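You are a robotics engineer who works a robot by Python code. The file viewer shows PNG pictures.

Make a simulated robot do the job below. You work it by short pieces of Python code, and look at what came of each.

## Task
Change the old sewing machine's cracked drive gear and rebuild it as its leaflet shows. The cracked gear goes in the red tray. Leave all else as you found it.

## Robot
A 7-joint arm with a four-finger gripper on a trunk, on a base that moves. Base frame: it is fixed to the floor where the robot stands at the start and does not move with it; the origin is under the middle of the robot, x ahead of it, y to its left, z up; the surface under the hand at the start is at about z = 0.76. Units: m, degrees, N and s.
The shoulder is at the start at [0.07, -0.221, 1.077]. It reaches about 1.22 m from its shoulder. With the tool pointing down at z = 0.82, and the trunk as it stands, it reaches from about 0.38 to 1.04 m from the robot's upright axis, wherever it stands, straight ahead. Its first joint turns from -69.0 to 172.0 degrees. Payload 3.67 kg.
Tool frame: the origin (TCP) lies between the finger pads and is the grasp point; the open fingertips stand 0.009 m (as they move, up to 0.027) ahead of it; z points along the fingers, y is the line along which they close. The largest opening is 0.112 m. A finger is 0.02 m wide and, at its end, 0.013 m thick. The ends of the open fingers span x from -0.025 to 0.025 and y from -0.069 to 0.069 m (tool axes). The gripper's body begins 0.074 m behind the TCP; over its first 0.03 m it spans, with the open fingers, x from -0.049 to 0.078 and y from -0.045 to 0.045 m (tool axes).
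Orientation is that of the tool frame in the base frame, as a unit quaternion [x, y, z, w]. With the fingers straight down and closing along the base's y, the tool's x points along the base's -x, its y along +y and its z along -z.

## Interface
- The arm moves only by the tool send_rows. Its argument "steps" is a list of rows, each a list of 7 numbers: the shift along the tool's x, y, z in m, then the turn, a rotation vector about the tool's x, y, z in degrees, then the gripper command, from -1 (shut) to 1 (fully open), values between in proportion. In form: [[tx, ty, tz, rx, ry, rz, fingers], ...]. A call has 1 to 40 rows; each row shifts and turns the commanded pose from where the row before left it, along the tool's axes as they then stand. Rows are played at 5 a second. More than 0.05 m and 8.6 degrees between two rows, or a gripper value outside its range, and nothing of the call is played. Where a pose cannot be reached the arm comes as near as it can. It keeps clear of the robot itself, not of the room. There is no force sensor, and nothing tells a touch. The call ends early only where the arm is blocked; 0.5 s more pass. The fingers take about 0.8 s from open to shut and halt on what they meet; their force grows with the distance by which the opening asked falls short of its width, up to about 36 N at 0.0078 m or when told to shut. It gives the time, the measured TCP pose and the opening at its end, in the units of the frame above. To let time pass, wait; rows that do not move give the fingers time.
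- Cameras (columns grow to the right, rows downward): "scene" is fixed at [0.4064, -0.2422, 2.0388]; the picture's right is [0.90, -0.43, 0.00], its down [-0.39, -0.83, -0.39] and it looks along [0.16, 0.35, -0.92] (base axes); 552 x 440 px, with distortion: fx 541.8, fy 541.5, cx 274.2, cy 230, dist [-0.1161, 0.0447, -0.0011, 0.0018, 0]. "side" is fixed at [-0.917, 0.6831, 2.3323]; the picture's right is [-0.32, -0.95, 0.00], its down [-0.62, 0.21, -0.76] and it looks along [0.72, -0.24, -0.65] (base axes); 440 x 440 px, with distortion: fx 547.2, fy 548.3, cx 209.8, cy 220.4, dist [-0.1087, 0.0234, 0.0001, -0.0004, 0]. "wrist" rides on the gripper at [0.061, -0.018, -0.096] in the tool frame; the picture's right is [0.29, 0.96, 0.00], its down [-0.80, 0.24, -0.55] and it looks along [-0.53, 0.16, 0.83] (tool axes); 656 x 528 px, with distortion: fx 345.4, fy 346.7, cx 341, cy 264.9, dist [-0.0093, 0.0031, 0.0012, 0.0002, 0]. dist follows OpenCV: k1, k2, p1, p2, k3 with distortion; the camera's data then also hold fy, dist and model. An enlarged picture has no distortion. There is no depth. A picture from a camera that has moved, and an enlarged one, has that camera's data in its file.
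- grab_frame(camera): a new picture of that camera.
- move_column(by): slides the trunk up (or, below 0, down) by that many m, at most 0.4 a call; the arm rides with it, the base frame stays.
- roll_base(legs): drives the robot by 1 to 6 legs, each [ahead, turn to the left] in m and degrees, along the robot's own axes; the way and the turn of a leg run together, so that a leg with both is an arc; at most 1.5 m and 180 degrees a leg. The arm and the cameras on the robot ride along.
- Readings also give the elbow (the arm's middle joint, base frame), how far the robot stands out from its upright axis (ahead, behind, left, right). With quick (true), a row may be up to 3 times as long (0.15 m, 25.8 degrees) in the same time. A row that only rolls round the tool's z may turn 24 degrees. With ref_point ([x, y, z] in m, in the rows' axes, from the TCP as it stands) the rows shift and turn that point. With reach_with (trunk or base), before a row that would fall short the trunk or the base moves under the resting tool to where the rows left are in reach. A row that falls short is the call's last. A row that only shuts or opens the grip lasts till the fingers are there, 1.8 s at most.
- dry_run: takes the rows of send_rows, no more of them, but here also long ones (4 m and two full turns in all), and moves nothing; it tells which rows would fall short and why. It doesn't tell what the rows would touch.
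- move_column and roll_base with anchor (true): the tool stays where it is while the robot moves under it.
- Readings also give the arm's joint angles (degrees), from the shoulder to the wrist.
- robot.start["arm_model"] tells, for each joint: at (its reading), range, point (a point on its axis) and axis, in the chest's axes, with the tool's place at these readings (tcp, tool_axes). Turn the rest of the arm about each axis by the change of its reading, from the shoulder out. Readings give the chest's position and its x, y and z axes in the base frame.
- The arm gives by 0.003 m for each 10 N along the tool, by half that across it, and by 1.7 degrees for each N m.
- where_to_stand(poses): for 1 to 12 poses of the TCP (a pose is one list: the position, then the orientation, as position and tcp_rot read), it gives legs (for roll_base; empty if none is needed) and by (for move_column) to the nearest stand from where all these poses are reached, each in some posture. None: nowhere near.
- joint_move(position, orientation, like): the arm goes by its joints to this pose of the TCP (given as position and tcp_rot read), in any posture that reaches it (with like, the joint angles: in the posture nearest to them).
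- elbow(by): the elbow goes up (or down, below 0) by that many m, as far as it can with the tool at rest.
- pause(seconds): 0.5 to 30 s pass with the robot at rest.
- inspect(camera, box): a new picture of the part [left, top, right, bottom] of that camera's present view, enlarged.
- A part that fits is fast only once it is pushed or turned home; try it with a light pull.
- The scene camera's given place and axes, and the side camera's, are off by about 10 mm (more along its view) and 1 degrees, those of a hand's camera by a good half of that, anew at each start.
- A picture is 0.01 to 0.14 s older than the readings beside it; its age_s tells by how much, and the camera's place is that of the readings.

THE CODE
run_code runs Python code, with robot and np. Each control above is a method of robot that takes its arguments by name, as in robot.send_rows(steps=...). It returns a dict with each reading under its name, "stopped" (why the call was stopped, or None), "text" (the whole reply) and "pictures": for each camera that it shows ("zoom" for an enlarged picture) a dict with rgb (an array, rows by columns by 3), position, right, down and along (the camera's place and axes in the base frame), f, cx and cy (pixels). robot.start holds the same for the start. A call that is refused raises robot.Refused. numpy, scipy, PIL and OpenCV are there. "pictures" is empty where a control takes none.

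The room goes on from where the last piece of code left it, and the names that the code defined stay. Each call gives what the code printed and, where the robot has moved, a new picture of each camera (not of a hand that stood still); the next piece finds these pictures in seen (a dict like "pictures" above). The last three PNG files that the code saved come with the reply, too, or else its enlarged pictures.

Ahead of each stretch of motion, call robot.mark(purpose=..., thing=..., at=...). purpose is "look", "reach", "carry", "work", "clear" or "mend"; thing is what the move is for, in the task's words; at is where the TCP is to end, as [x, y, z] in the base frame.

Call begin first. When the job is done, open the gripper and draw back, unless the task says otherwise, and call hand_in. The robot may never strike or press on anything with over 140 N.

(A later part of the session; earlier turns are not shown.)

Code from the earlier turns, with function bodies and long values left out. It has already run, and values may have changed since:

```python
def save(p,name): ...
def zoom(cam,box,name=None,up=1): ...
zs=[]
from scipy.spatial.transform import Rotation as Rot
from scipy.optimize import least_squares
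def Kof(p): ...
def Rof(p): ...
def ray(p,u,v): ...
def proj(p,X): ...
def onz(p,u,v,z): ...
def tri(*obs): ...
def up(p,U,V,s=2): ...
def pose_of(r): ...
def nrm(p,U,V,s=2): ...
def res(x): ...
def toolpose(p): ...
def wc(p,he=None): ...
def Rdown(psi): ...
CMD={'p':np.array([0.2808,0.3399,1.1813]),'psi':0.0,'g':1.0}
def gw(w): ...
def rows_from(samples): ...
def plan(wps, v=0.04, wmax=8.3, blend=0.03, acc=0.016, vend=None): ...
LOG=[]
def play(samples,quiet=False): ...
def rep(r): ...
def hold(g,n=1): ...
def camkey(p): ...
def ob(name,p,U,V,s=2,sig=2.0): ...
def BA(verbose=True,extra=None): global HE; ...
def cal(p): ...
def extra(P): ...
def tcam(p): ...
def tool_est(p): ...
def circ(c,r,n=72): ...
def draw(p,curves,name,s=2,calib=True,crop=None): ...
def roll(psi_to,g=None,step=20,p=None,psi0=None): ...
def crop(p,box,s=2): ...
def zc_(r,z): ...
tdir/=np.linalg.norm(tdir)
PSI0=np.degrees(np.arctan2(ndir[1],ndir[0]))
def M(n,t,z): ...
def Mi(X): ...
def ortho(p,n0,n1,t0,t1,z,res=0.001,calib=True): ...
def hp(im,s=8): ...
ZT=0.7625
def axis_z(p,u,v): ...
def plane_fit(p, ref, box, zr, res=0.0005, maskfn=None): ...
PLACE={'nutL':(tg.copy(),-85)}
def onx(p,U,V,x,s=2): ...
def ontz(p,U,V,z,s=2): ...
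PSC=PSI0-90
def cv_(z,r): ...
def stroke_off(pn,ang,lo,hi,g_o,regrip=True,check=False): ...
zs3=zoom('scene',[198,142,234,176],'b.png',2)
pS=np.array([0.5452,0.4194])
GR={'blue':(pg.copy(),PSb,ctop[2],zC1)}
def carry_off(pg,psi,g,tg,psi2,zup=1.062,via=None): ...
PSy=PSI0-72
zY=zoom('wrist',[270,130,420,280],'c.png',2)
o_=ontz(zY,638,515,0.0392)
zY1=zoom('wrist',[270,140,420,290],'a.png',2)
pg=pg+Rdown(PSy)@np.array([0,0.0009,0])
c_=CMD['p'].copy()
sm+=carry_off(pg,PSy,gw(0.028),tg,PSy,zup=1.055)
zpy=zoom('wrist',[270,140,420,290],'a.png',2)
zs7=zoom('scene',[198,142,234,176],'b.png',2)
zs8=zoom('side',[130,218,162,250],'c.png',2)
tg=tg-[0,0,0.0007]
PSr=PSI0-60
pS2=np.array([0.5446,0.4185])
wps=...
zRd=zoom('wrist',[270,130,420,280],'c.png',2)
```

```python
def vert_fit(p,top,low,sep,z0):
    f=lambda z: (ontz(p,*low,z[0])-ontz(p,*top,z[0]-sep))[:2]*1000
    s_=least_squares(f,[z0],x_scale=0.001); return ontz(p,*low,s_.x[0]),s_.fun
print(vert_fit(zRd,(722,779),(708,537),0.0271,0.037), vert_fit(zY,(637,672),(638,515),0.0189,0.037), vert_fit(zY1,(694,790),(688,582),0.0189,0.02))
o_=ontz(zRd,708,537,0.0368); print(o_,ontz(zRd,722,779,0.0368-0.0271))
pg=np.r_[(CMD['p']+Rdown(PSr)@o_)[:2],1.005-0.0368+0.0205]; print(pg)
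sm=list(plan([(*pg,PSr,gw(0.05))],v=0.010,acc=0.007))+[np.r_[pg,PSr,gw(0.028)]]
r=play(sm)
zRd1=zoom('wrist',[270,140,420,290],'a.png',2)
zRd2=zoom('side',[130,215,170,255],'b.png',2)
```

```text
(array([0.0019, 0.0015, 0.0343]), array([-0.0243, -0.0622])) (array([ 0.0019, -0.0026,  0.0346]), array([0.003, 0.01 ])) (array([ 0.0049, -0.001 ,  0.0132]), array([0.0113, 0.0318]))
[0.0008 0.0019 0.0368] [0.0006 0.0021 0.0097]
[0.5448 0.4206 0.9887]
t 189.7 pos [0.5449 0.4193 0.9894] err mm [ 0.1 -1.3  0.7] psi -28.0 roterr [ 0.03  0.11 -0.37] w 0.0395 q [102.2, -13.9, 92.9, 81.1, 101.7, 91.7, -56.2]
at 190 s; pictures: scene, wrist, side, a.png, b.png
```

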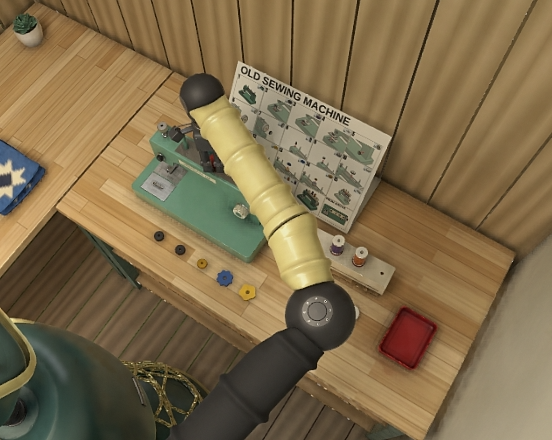

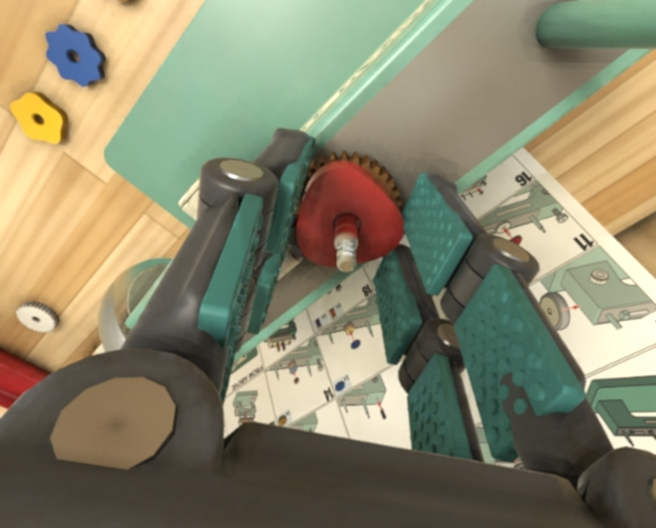

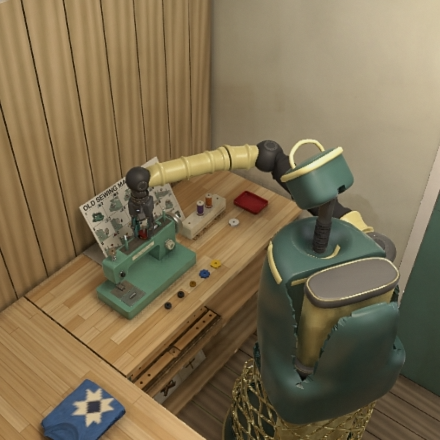

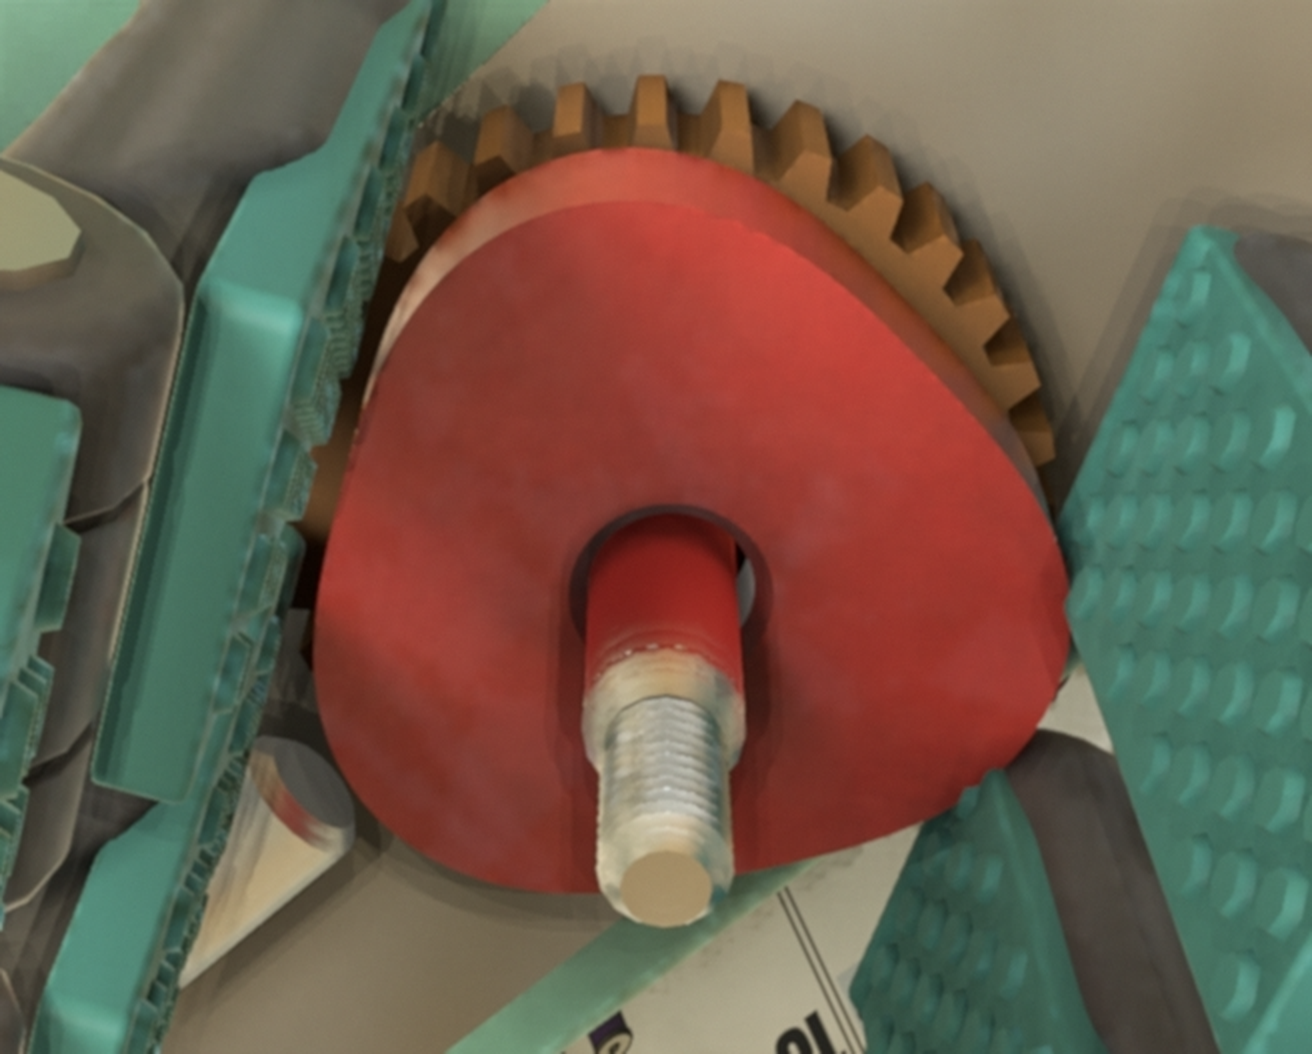

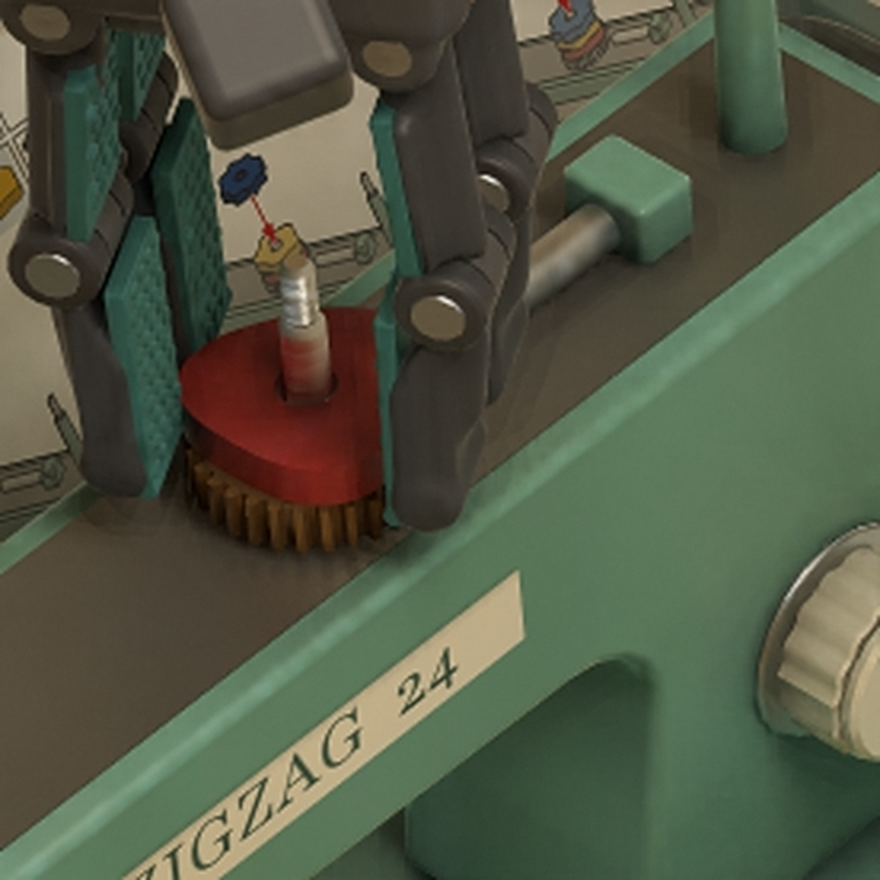

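```python
ctop=axis_z(zRd1,335.2,297.7); print(ctop)
pg=pg+Rdown(PSr)@np.array([0,-0.0005,0])
GR['red']=(pg.copy(),PSr,ctop[2],zRd1)
tg=M(0.505,0.20,0.7868-0.0228+ctop[2])
robot.mark(purpose='carry',thing='red cam',at=[float(a) for a in tg])
sm=[np.r_[pg+[0,0,0.002],PSr,gw(0.028)]]
c_=CMD['p'].copy(); CMD['p']=sm[0][:3].copy(); sm+=carry_off(pg,PSr,gw(0.028),tg,PSr,zup=1.055); CMD['p']=c_
r=play(sm)
zpr=zoom('wrist',[270,140,420,290],'a.png',2); print(toolpose(zpr)[0])
zs9=zoom('scene',[198,142,234,176],'b.png',2); zs10=zoom('side',[130,218,162,250],'c.png',2)
```

```text
[-0.0001 -0.0002  0.0213]
t 194.2 pos [0.531  0.0982 0.7897] err mm [-3.2  0.1  4.4] psi -28.0 roterr [-0.14 -0.08 -0.37] w 0.0395 q [90.2, 21.5, 82.4, 120.0, 86.3, 83.5, -53.0]
[0.5317 0.0981 0.7901]
at 194 s; pictures: scene, wrist, side, a.png, b.png, c.png
```

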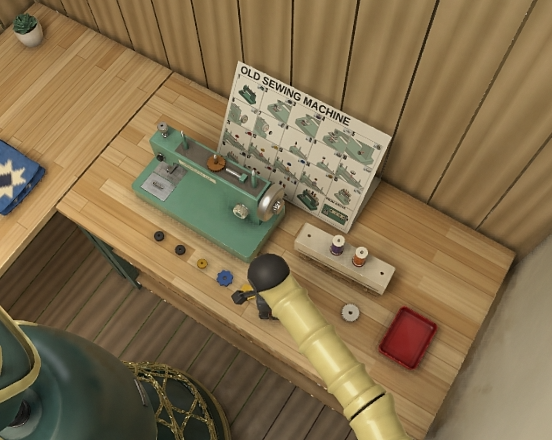

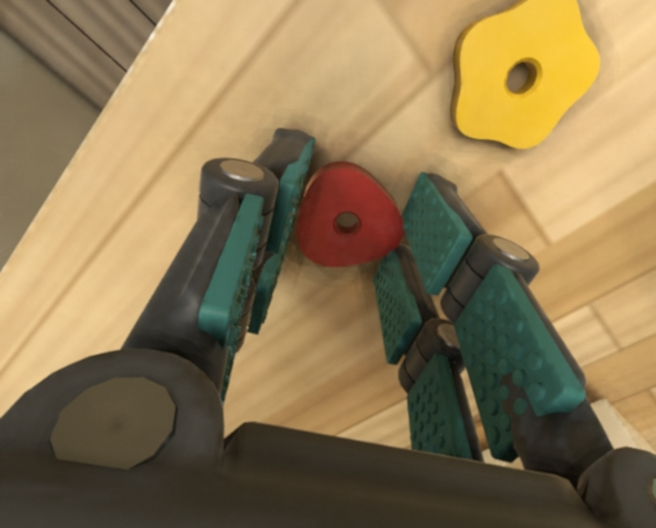

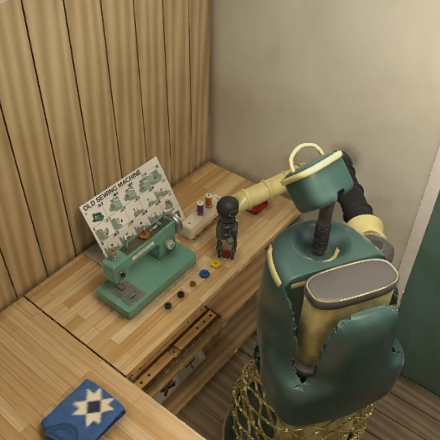

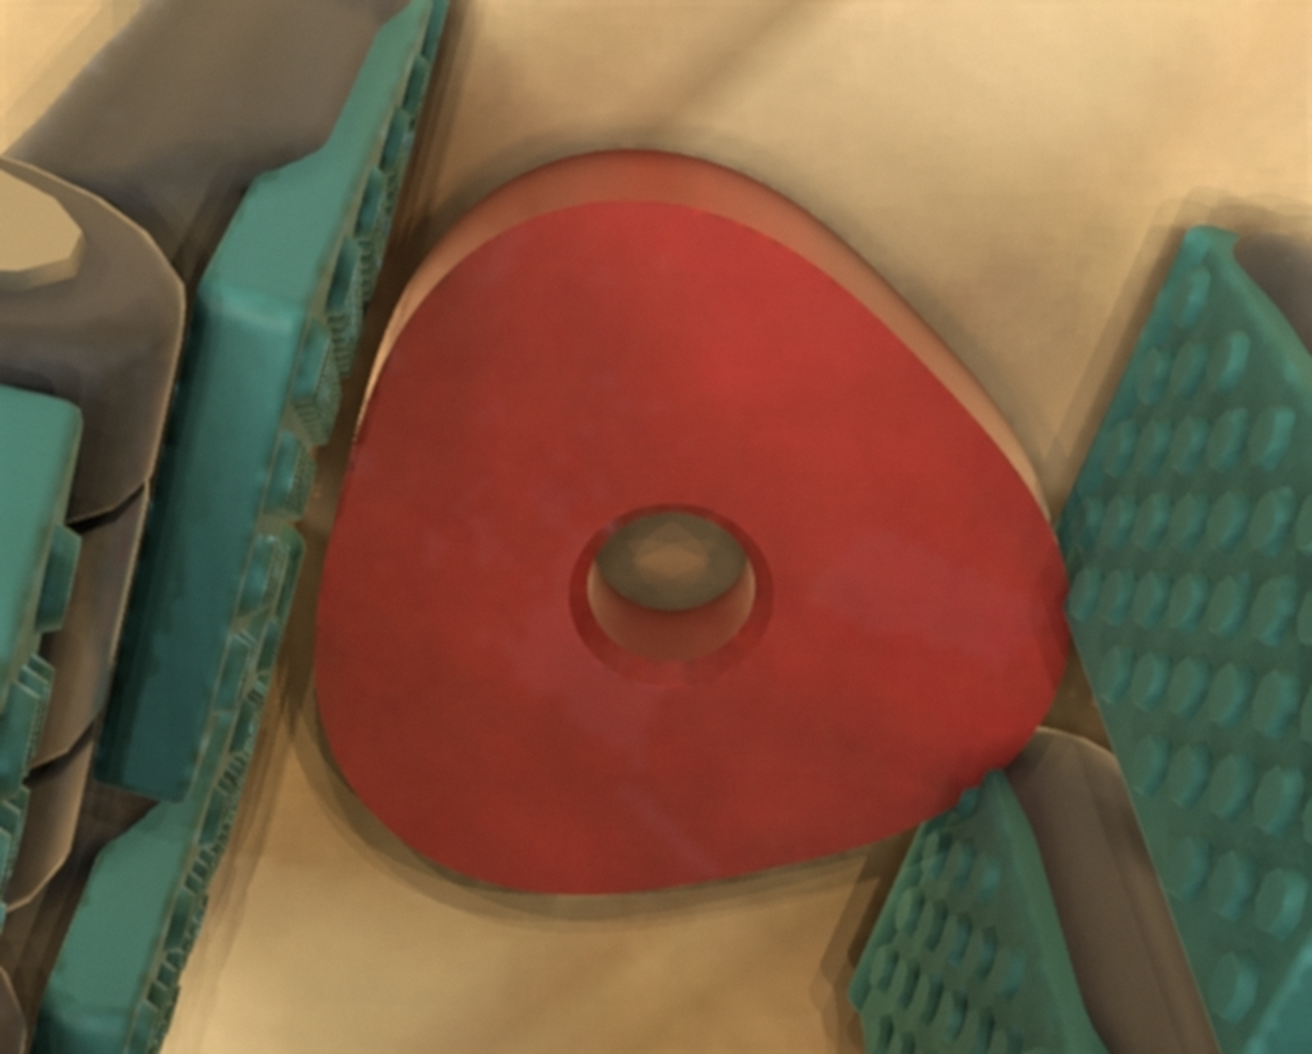

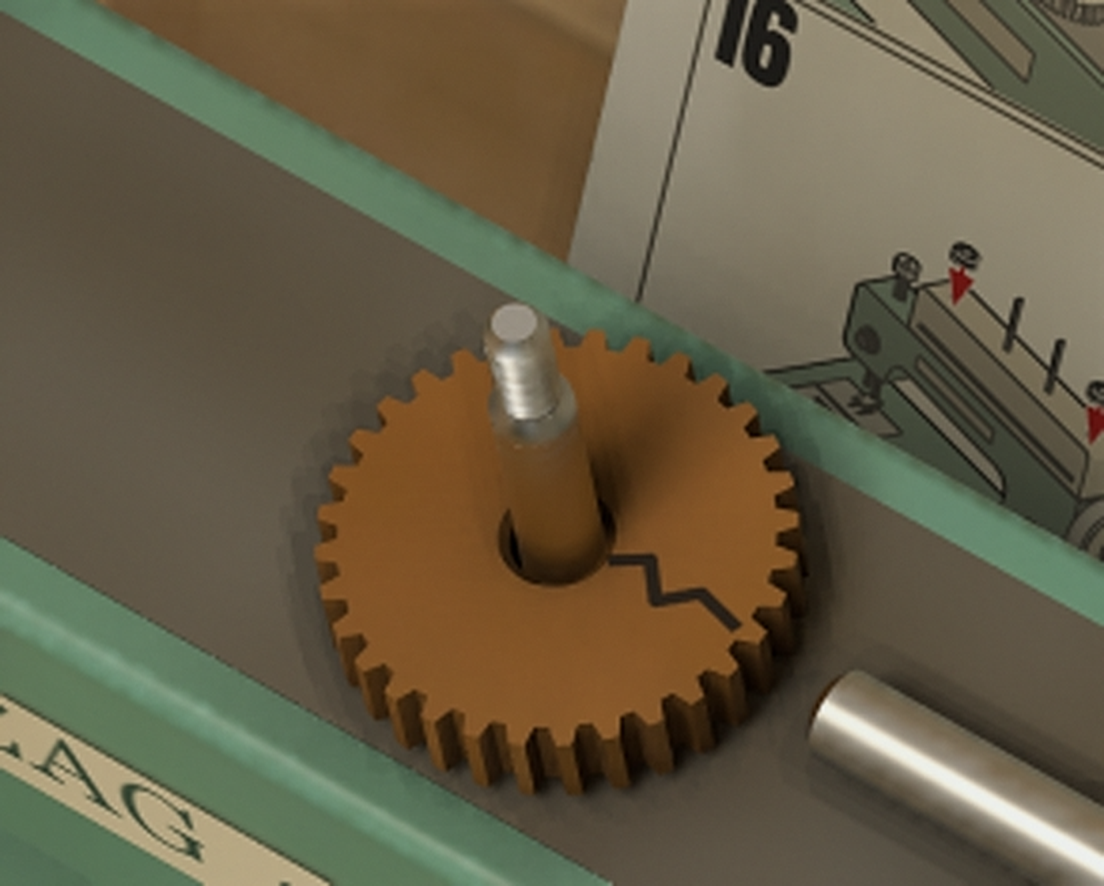

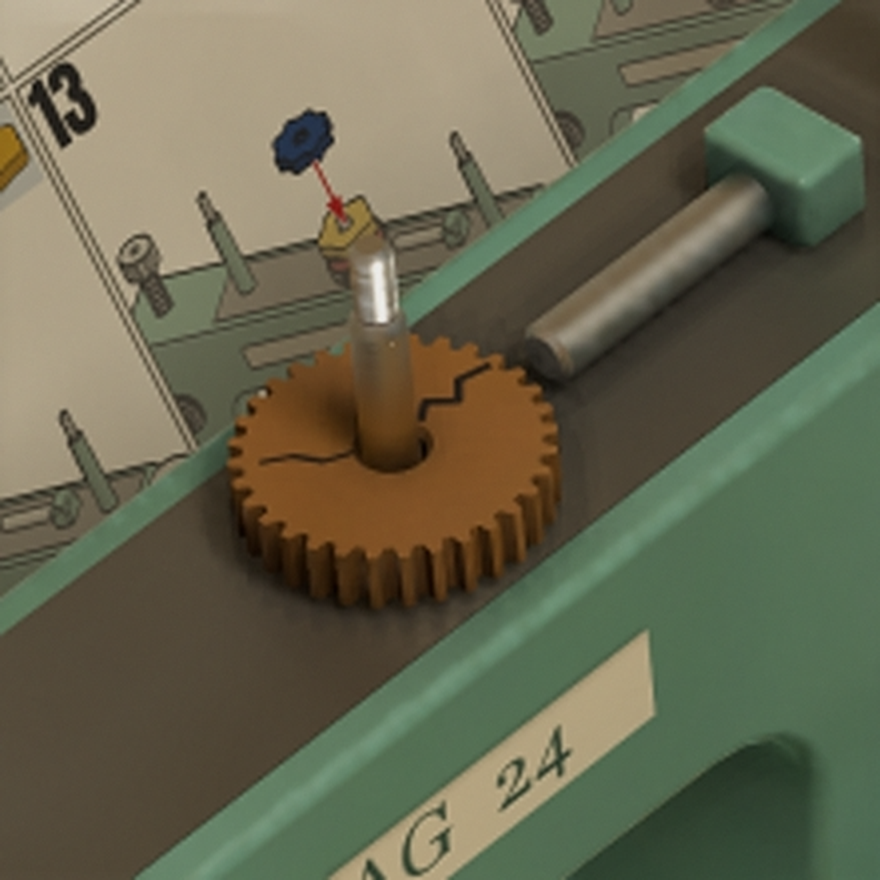

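```python
print('gear top',tri(up(cal(zs9),557,534),up(cal(zs10),393,444))[0])
tg=tg+[0,0,0.0022]
robot.mark(purpose='clear',thing='red cam',at=[float(a) for a in tg+[0,0,0.03]])
r=play([np.r_[tg,PSr,gw(0.028)],np.r_[tg,PSr,gw(0.052)]])
zpr2=zoom('wrist',[270,140,420,290],'b.png',2)
PLACE['red']=(tg.copy(),PSr)
PSg=PSC
robot.mark(purpose='reach',thing='cracked gear',at=[0.5452,0.4194,0.979])
wps=[(*(tg+[0,0,0.06]),PSr,gw(0.056)),(*M(0.55,0.03,1.07),PSg+8,gw(0.058)),(*pS,1.07,PSg,gw(0.058)),(*pS,0.997,PSg,gw(0.058))]
r=play(plan(wps,blend=[0.03,0.07,0.02],vend=0.01))
zG=zoom('wrist',[270,130,420,280],'c.png',2); print(toolpose(zG)[0])
```

```text
gear top [0.5447 0.4194 0.9623]
t 194.8 pos [0.5328 0.0982 0.7891] err mm [-1.4  0.1  1.6] psi -28.0 roterr [-0.14 -0.08 -0.37] w 0.0521 q [90.2, 21.4, 82.4, 119.8, 86.3, 83.4, -53.1]
STOPPED stopped in row 3: the arm was blocked; the commanded pose is now the measured one clock: 195.8
position: [0.5329, 0.0971, 0.8139]
tcp_rot: [0.245, 0.97, 0.001, 0.001]
gripper_width: 0.0598
joint angles: [92.0, 21.8, 83.7, 120.3, 88.6, 84.2, -53.2]
elbow: [0.564, -0.3816, 1.0853]
joints allow a turn about the tool's z of: [220.0, -110.0]
trunk travel left (down, up): [-0.52, 0.32]
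robot x, y, heading: [0.0004, -0.0011, 0.0]
stands out: [0.635, 0.28, 0.3, 0.454]
chest position: [0.0004, 0.0, 1.0726]
chest axes: [[1.0, 0.0, -0.0001], [0.0, 1.0, 0.0003], [0.0001, -0.0003, 1.0]]
stopped in row 3: the arm was blocked; the commanded pose is now the measured one
t 195.8 pos [0.5329 0.0971 0.8139] err mm [ -12.3 -322.3 -183.1] psi -58.0 roterr [ 0.05 -0.16 29.63] w 0.0598 q [92.0, 21.8, 83.7, 120.3, 88.6, 84.2, -53.2]
[0.532  0.0962 0.8151]
at 196 s; pictures: scene, wrist, side, b.png, c.png
```

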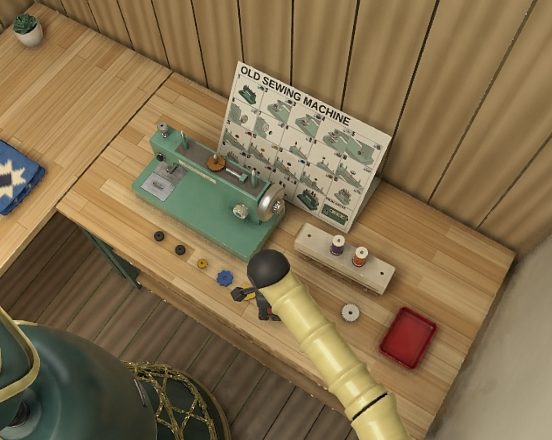

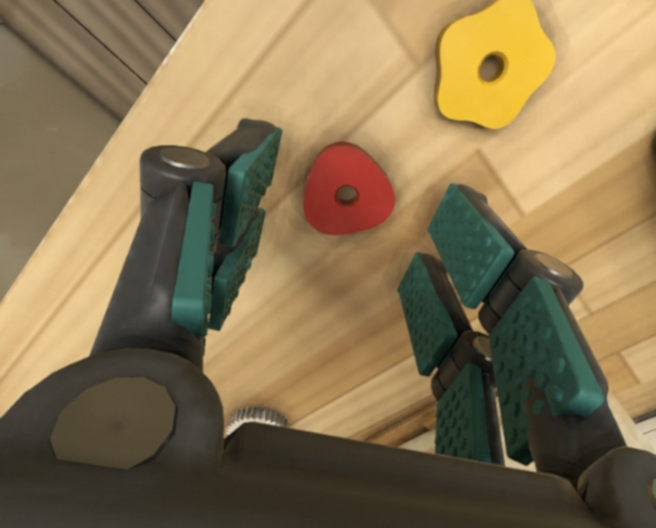

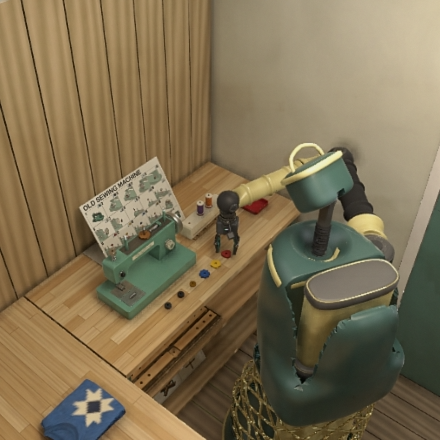

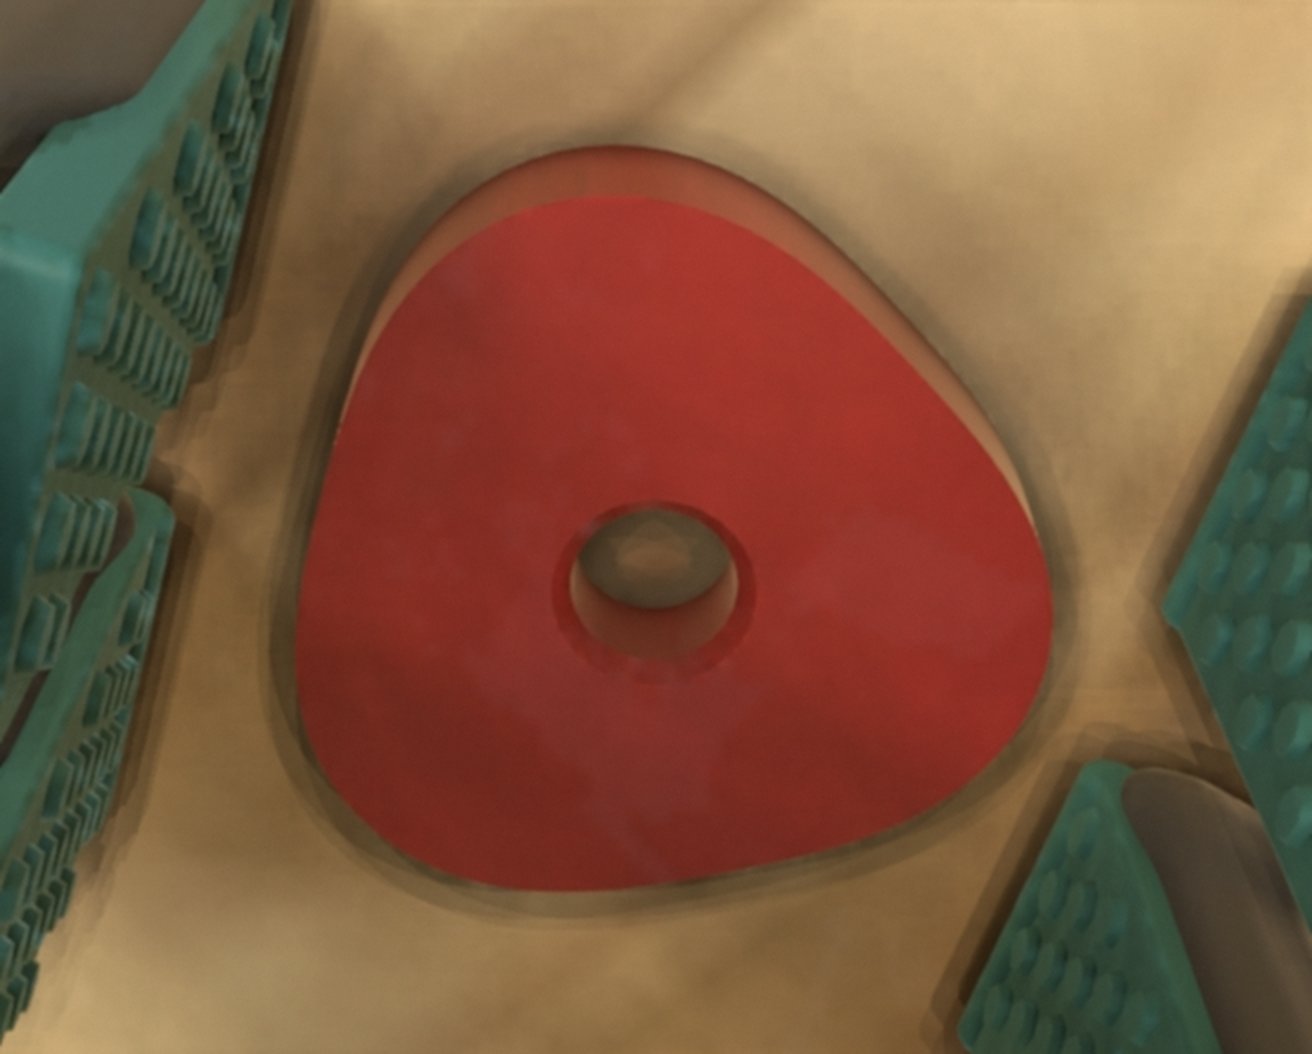

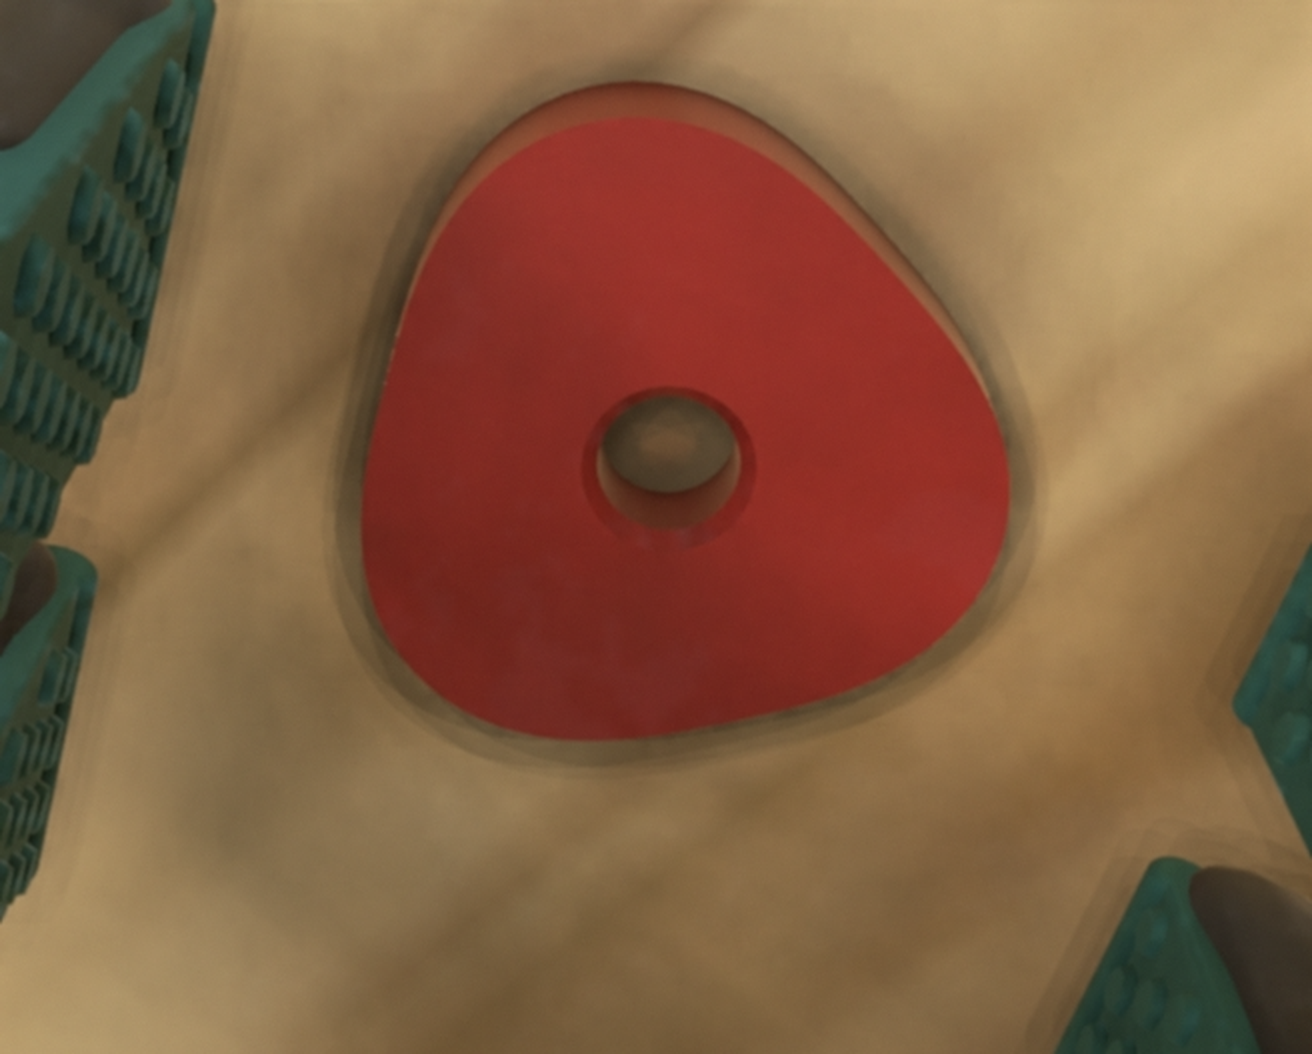

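```python
for t_,p_,ps_,r_ in LOG:
    if Mi(p_)[1]>0.02 or r_['stopped']: print(t_,Mi(np.array(r_['position'])),round(ps_),'elbow',Mi(np.array(r_['elbow'])),r_['joint angles'],r_['chest position'])
sc=cal(seen['scene']); sd=cal(seen['side'])
for uv in [(430,438),(470,352),(515,258)]: print('table right end',Mi(onz(sc,*uv,ZT)))
for uv in [(57,208),(0,272)]: print('left table',Mi(onz(sc,*uv,ZT)))
for uv in [(133,383),(180,420)]: print('left table side',Mi(onz(sd,*uv,ZT)))
zoom('side',[270,110,400,240],'a.png',2); zoom('scene',[380,220,552,440],'b.png',2); zoom('side',[200,200,440,440],'c.png',2)
print(robot.dry_run(steps=[[0,0,-0.02,0,0,0,0]]))
```

```text
65.7 [0.6838 0.0421 1.0636] -260 elbow [0.3116 0.3152 1.4334] [136.4, -9.9, 61.8, 84.2, 144.1, 68.7, 151.2] [0.0001, 0.0005, 1.0755]
67.4 [0.6834 0.0412 1.0401] -270 elbow [0.3161 0.3026 1.4343] [137.0, -11.2, 59.2, 85.2, 145.9, 65.6, 160.0] [0.0, 0.0006, 1.0755]
71.0 [0.684  0.0416 1.0417] 55 elbow [0.406  0.4299 1.2002] [103.4, -3.8, 96.5, 85.3, 103.0, 96.3, -144.4] [0.0, 0.001, 1.0755]
78.7 [0.6841 0.0415 1.0412] 55 elbow [0.4096 0.4296 1.2014] [103.2, -4.0, 96.6, 85.1, 102.9, 96.6, -144.2] [-0.0001, 0.0006, 1.076]
86.3 [0.6841 0.0416 1.0414] 55 elbow [0.4058 0.4312 1.1987] [103.2, -3.9, 96.8, 85.1, 102.9, 96.7, -144.3] [-0.0005, -0.0001, 1.0759]
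94.0 [0.684  0.0415 1.0416] 55 elbow [0.4062 0.4296 1.1947] [102.7, -3.9, 97.3, 85.3, 102.2, 97.1, -144.0] [0.001, -0.0012, 1.0772]
101.3 [0.6831 0.0423 1.0475] -30 elbow [0.3956 0.4306 1.2361] [107.9, -3.4, 92.2, 85.1, 107.8, 92.2, -60.4] [0.0009, -0.0011, 1.0771]
117.3 [0.6926 0.2938 0.8461] -55 elbow [0.3124 0.5881 1.1201] [95.0, 16.1, 82.3, 90.9, 94.9, 83.6, -50.4] [0.0006, -0.0002, 1.0783]
118.3 [0.6949 0.2938 0.8332] -55 elbow [0.3166 0.588  1.1113] [94.4, 15.9, 81.6, 90.4, 94.2, 82.8, -50.6] [-0.0008, -0.0006, 1.0791]
119.0 [0.695  0.2941 0.833 ] -55 elbow [0.3166 0.588  1.1113] [94.4, 15.9, 81.6, 90.5, 94.2, 82.8, -50.6] [-0.0005, -0.0005, 1.0789]
174.1 [0.5031 0.0584 0.7917] -35 elbow [0.3724 0.5163 1.0931] [92.4, 6.0, 80.4, 116.6, 88.0, 80.5, -33.7] [0.0002, -0.0003, 1.0776]
174.6 [0.5045 0.0604 0.7901] -35 elbow [0.3757 0.515  1.09  ] [92.2, 6.0, 80.2, 116.5, 87.9, 80.4, -33.7] [0.0003, -0.0004, 1.0776]
175.2 [0.5046 0.0605 0.7901] -35 elbow [0.3757 0.515  1.09  ] [92.2, 6.0, 80.2, 116.5, 87.9, 80.4, -33.7] [0.0002, -0.0003, 1.0776]
184.0 [0.5028 0.1298 0.7885] -40 elbow [0.3293 0.5735 1.0806] [90.9, 13.8, 80.6, 118.7, 86.3, 81.5, -34.5] [0.0005, -0.0002, 1.0832]
184.6 [0.5029 0.1298 0.7883] -40 elbow [0.3293 0.5735 1.0806] [90.9, 13.8, 80.6, 118.7, 86.3, 81.5, -34.5] [0.0006, -0.0002, 1.0832]
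194.2 [0.5023 0.1982 0.7897] -28 elbow [0.2774 0.6224 1.0636] [90.2, 21.5, 82.4, 120.0, 86.3, 83.5, -53.0] [0.0004, -0.0001, 1.0724]
194.8 [0.5038 0.1992 0.7891] -28 elbow [0.2774 0.6224 1.0636] [90.2, 21.4, 82.4, 119.8, 86.3, 83.4, -53.1] [0.0005, -0.0001, 1.0725]
195.8 [0.5033 0.2002 0.8139] -58 elbow [0.2759 0.6226 1.0853] [92.0, 21.8, 83.7, 120.3, 88.6, 84.2, -53.2] [0.0004, 0.0, 1.0726]
table right end [0.4385 0.6671 0.7625]
table right end [0.6651 0.6599 0.7625]
table right end [0.9485 0.6578 0.7625]
left table [ 0.4223 -0.4448  0.7625]
left table [ 0.1984 -0.4509  0.7625]
left table side [ 0.3817 -0.4574  0.7625]
left table side [ 0.1776 -0.4594  0.7625]
{'stopped': None, 'text': 'every row is in reach', 'every row is in reach': '', 'pictures': {}}
at 196 s; pictures: scene, wrist, side, a.png, b.png, c.png
```

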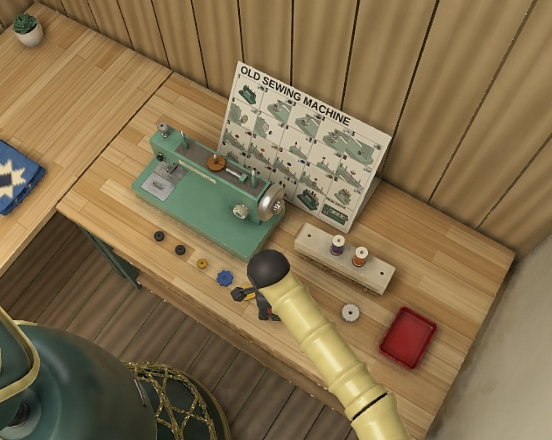

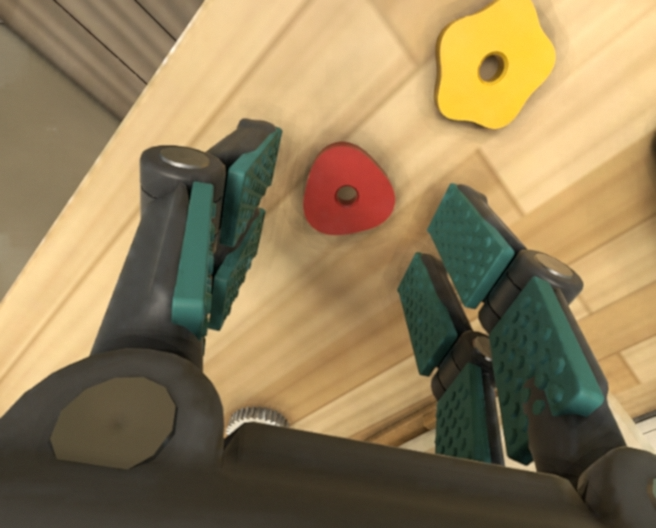

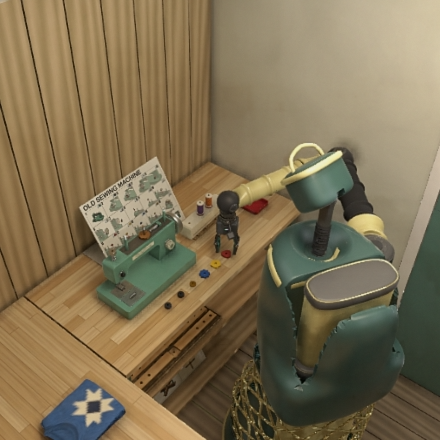

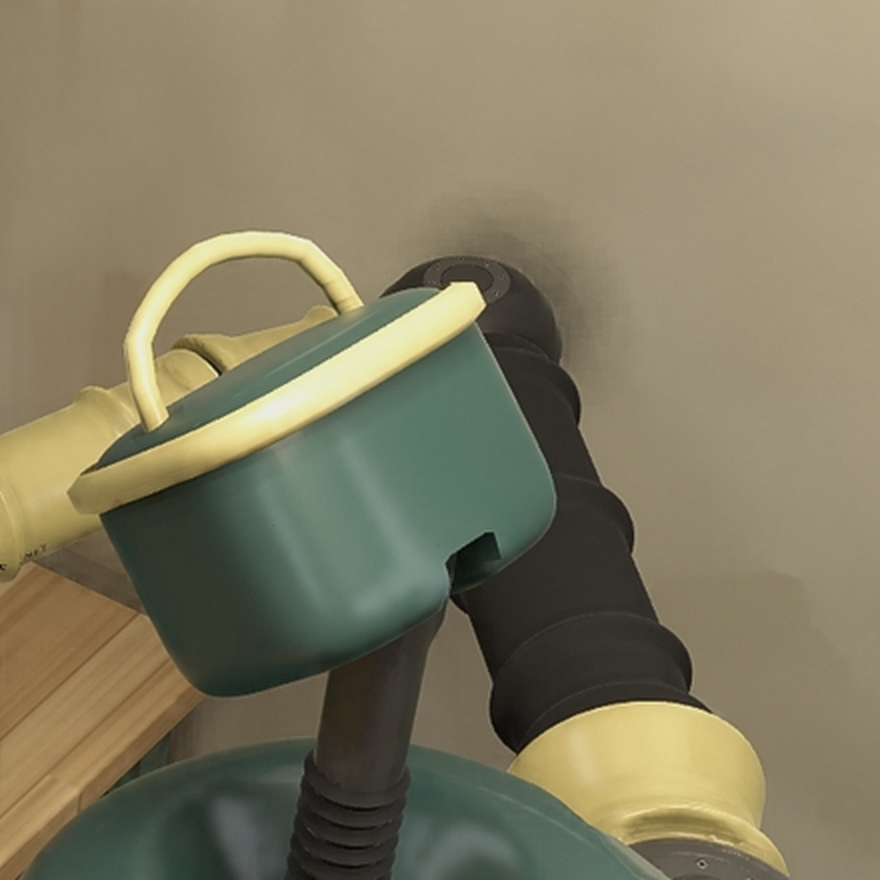

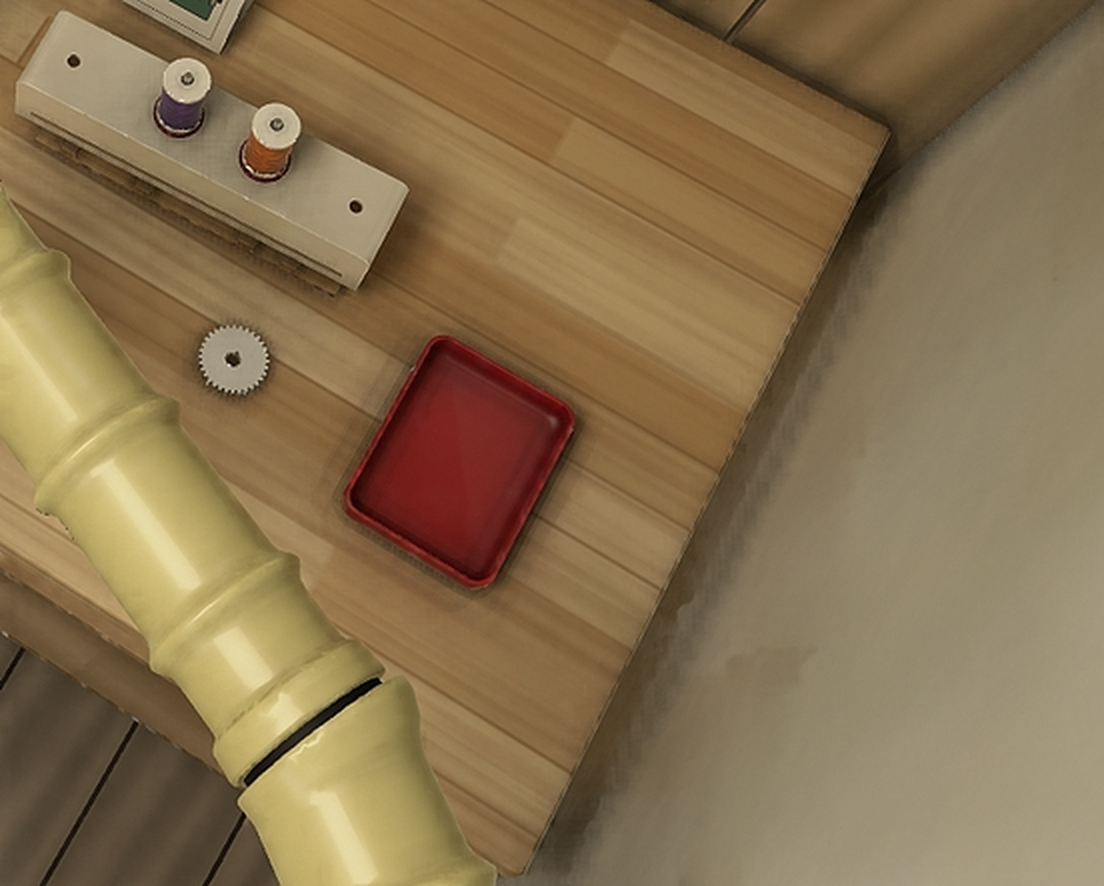

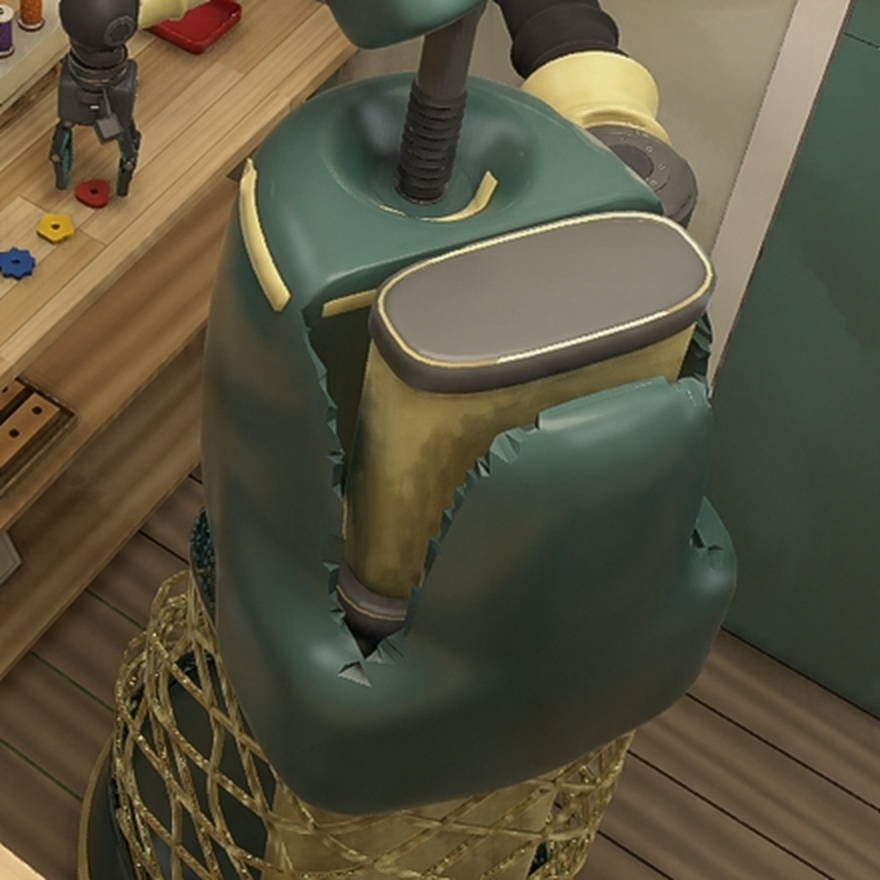

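```python
Lu,Lf=0.5214,0.4814
def elbow_t(tcp,back=0.0,up_=0.0):
    sh=np.array([0.07-back,-0.2215,1.075+up_]); w=np.array(tcp)+[0,0,0.2215]; d=np.linalg.norm(w-sh)
    if d>Lu+Lf: return 9,d
    a=(Lu**2-Lf**2+d*d)/(2*d); rad=np.sqrt(Lu**2-a*a); u=(w-sh)/d
    return (sh+a*u)@tdir+rad*np.sqrt(1-(u@tdir)**2),d
T_={'tray':M(0.62,0.50,0.80),'traytop':M(0.62,0.50,0.88),'gear':M(0.5955,0.368,0.79),'gearup':M(0.5955,0.368,0.87),'red':M(.505,.2,.79),'redup':M(.505,.2,.86),'rack':M(.695,.293,.83),'nutLup':M(.684,-.157,1.09),'cover':M(.684,-.055,1.125),'mid':M(.58,.4,.95)}
for back,up_ in [(0,0),(0.1,0),(0.12,0),(0.14,0),(0.16,0),(0.12,0.1),(0.10,0.2)]:
    print(back,up_,{k:tuple(np.round(elbow_t(v,back,up_),3).tolist()) for k,v in T_.items()})
cz2=cal(zs[-2])
for uv in [(690,165),(470,555),(790,752),(1012,345)]: print('tray',Mi(onz(*up(cz2,*uv),0.782)))
```

```text
0 0 {'tray': (0.689, 0.734), 'traytop': (0.69, 0.732), 'gear': (0.666, 0.672), 'gearup': (0.667, 0.669), 'red': (0.623, 0.567), 'redup': (0.624, 0.564), 'rack': (0.589, 0.757), 'nutLup': (0.249, 0.867), 'cover': (0.336, 0.838), 'mid': (0.68, 0.669)}
0.1 0 {'tray': (0.602, 0.832), 'traytop': (0.603, 0.831), 'gear': (0.589, 0.767), 'gearup': (0.59, 0.764), 'red': (0.567, 0.652), 'redup': (0.569, 0.649), 'rack': (0.501, 0.847), 'nutLup': (0.185, 0.921), 'cover': (0.267, 0.899), 'mid': (0.603, 0.764)}
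0.12 0 {'tray': (0.582, 0.852), 'traytop': (0.583, 0.851), 'gear': (0.572, 0.786), 'gearup': (0.573, 0.783), 'red': (0.555, 0.669), 'redup': (0.556, 0.666), 'rack': (0.481, 0.865), 'nutLup': (0.168, 0.932), 'cover': (0.25, 0.912), 'mid': (0.586, 0.783)}
0.14 0 {'tray': (0.561, 0.872), 'traytop': (0.562, 0.87), 'gear': (0.554, 0.805), 'gearup': (0.555, 0.802), 'red': (0.541, 0.687), 'redup': (0.543, 0.684), 'rack': (0.459, 0.884), 'nutLup': (0.149, 0.944), 'cover': (0.231, 0.926), 'mid': (0.568, 0.803)}
0.16 0 {'tray': (0.539, 0.891), 'traytop': (0.54, 0.89), 'gear': (0.535, 0.824), 'gearup': (0.537, 0.822), 'red': (0.528, 0.704), 'redup': (0.529, 0.701), 'rack': (0.436, 0.902), 'nutLup': (0.128, 0.956), 'cover': (0.21, 0.939), 'mid': (0.55, 0.822)}
0.12 0.1 {'tray': (0.574, 0.864), 'traytop': (0.581, 0.853), 'gear': (0.563, 0.8), 'gearup': (0.57, 0.788), 'red': (0.547, 0.686), 'redup': (0.553, 0.672), 'rack': (0.474, 0.874), 'nutLup': (0.19, 0.912), 'cover': (0.274, 0.888), 'mid': (0.59, 0.777)}
0.1 0.2 {'tray': (0.577, 0.868), 'traytop': (0.591, 0.848), 'gear': (0.564, 0.808), 'gearup': (0.578, 0.786), 'red': (0.545, 0.7), 'redup': (0.556, 0.677), 'rack': (0.477, 0.876), 'nutLup': (0.213, 0.891), 'cover': (0.3, 0.86), 'mid': (0.603, 0.765)}
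tray [0.6713 0.4696 0.782 ]
tray [0.5525 0.4694 0.782 ]
tray [0.5521 0.5582 0.782 ]
tray [0.673  0.5597 0.782 ]
at 196 s; pictures: none, as the robot has not moved
```

```python
robot.mark(purpose='mend',thing='elbow clear of the wall',at=[0.533,0.097,0.814])
r=robot.roll_base(legs=[[-0.13,0]],anchor=True)
print(r['text'])
def resync(r,psi_guess):
    P,R=pose_of(r); e=Rot.from_matrix(R@Rdown(psi_guess).T).as_rotvec(degrees=True)
    CMD['p']=P.copy(); CMD['psi']=psi_guess+e[2]; print('resync',P,CMD['psi'],e)
resync(r,-28); CMD['g']=gw(0.056)
print(Mi(np.array(r['elbow'])))
zq=zoom('wrist',[270,130,420,280],'a.png',2); print(toolpose(zq))
```

```text
clock: 199.3
position: [0.5303, 0.0979, 0.8134]
tcp_rot: [0.244, 0.97, 0.002, 0.001]
gripper_width: 0.0554
joint angles: [91.0, 20.9, 84.0, 104.1, 89.4, 84.1, -68.5]
elbow: [0.439, -0.3704, 1.0826]
trunk travel left (down, up): [-0.527, 0.313]
robot x, y, heading: [-0.1287, -0.006, -0.1]
stands out: [0.713, 0.28, 0.3, 0.445]
chest position: [-0.1314, -0.0004, 1.0786]
chest axes: [[1.0, 0.0015, 0.0001], [-0.0015, 1.0, 0.0003], [-0.0001, -0.0003, 1.0]]
resync [0.5303 0.0979 0.8134] -28.239205467768084 [ 0.1946 -0.1666 -0.2392]
[0.1759 0.5468 1.0826]
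(array([0.532 , 0.0981, 0.8148]), array([[-0.8813,  0.4725,  0.0027],
       [ 0.4725,  0.8813,  0.0034],
       [-0.0007,  0.0043, -1.    ]]))
at 199 s; pictures: scene, wrist, side, a.png
```

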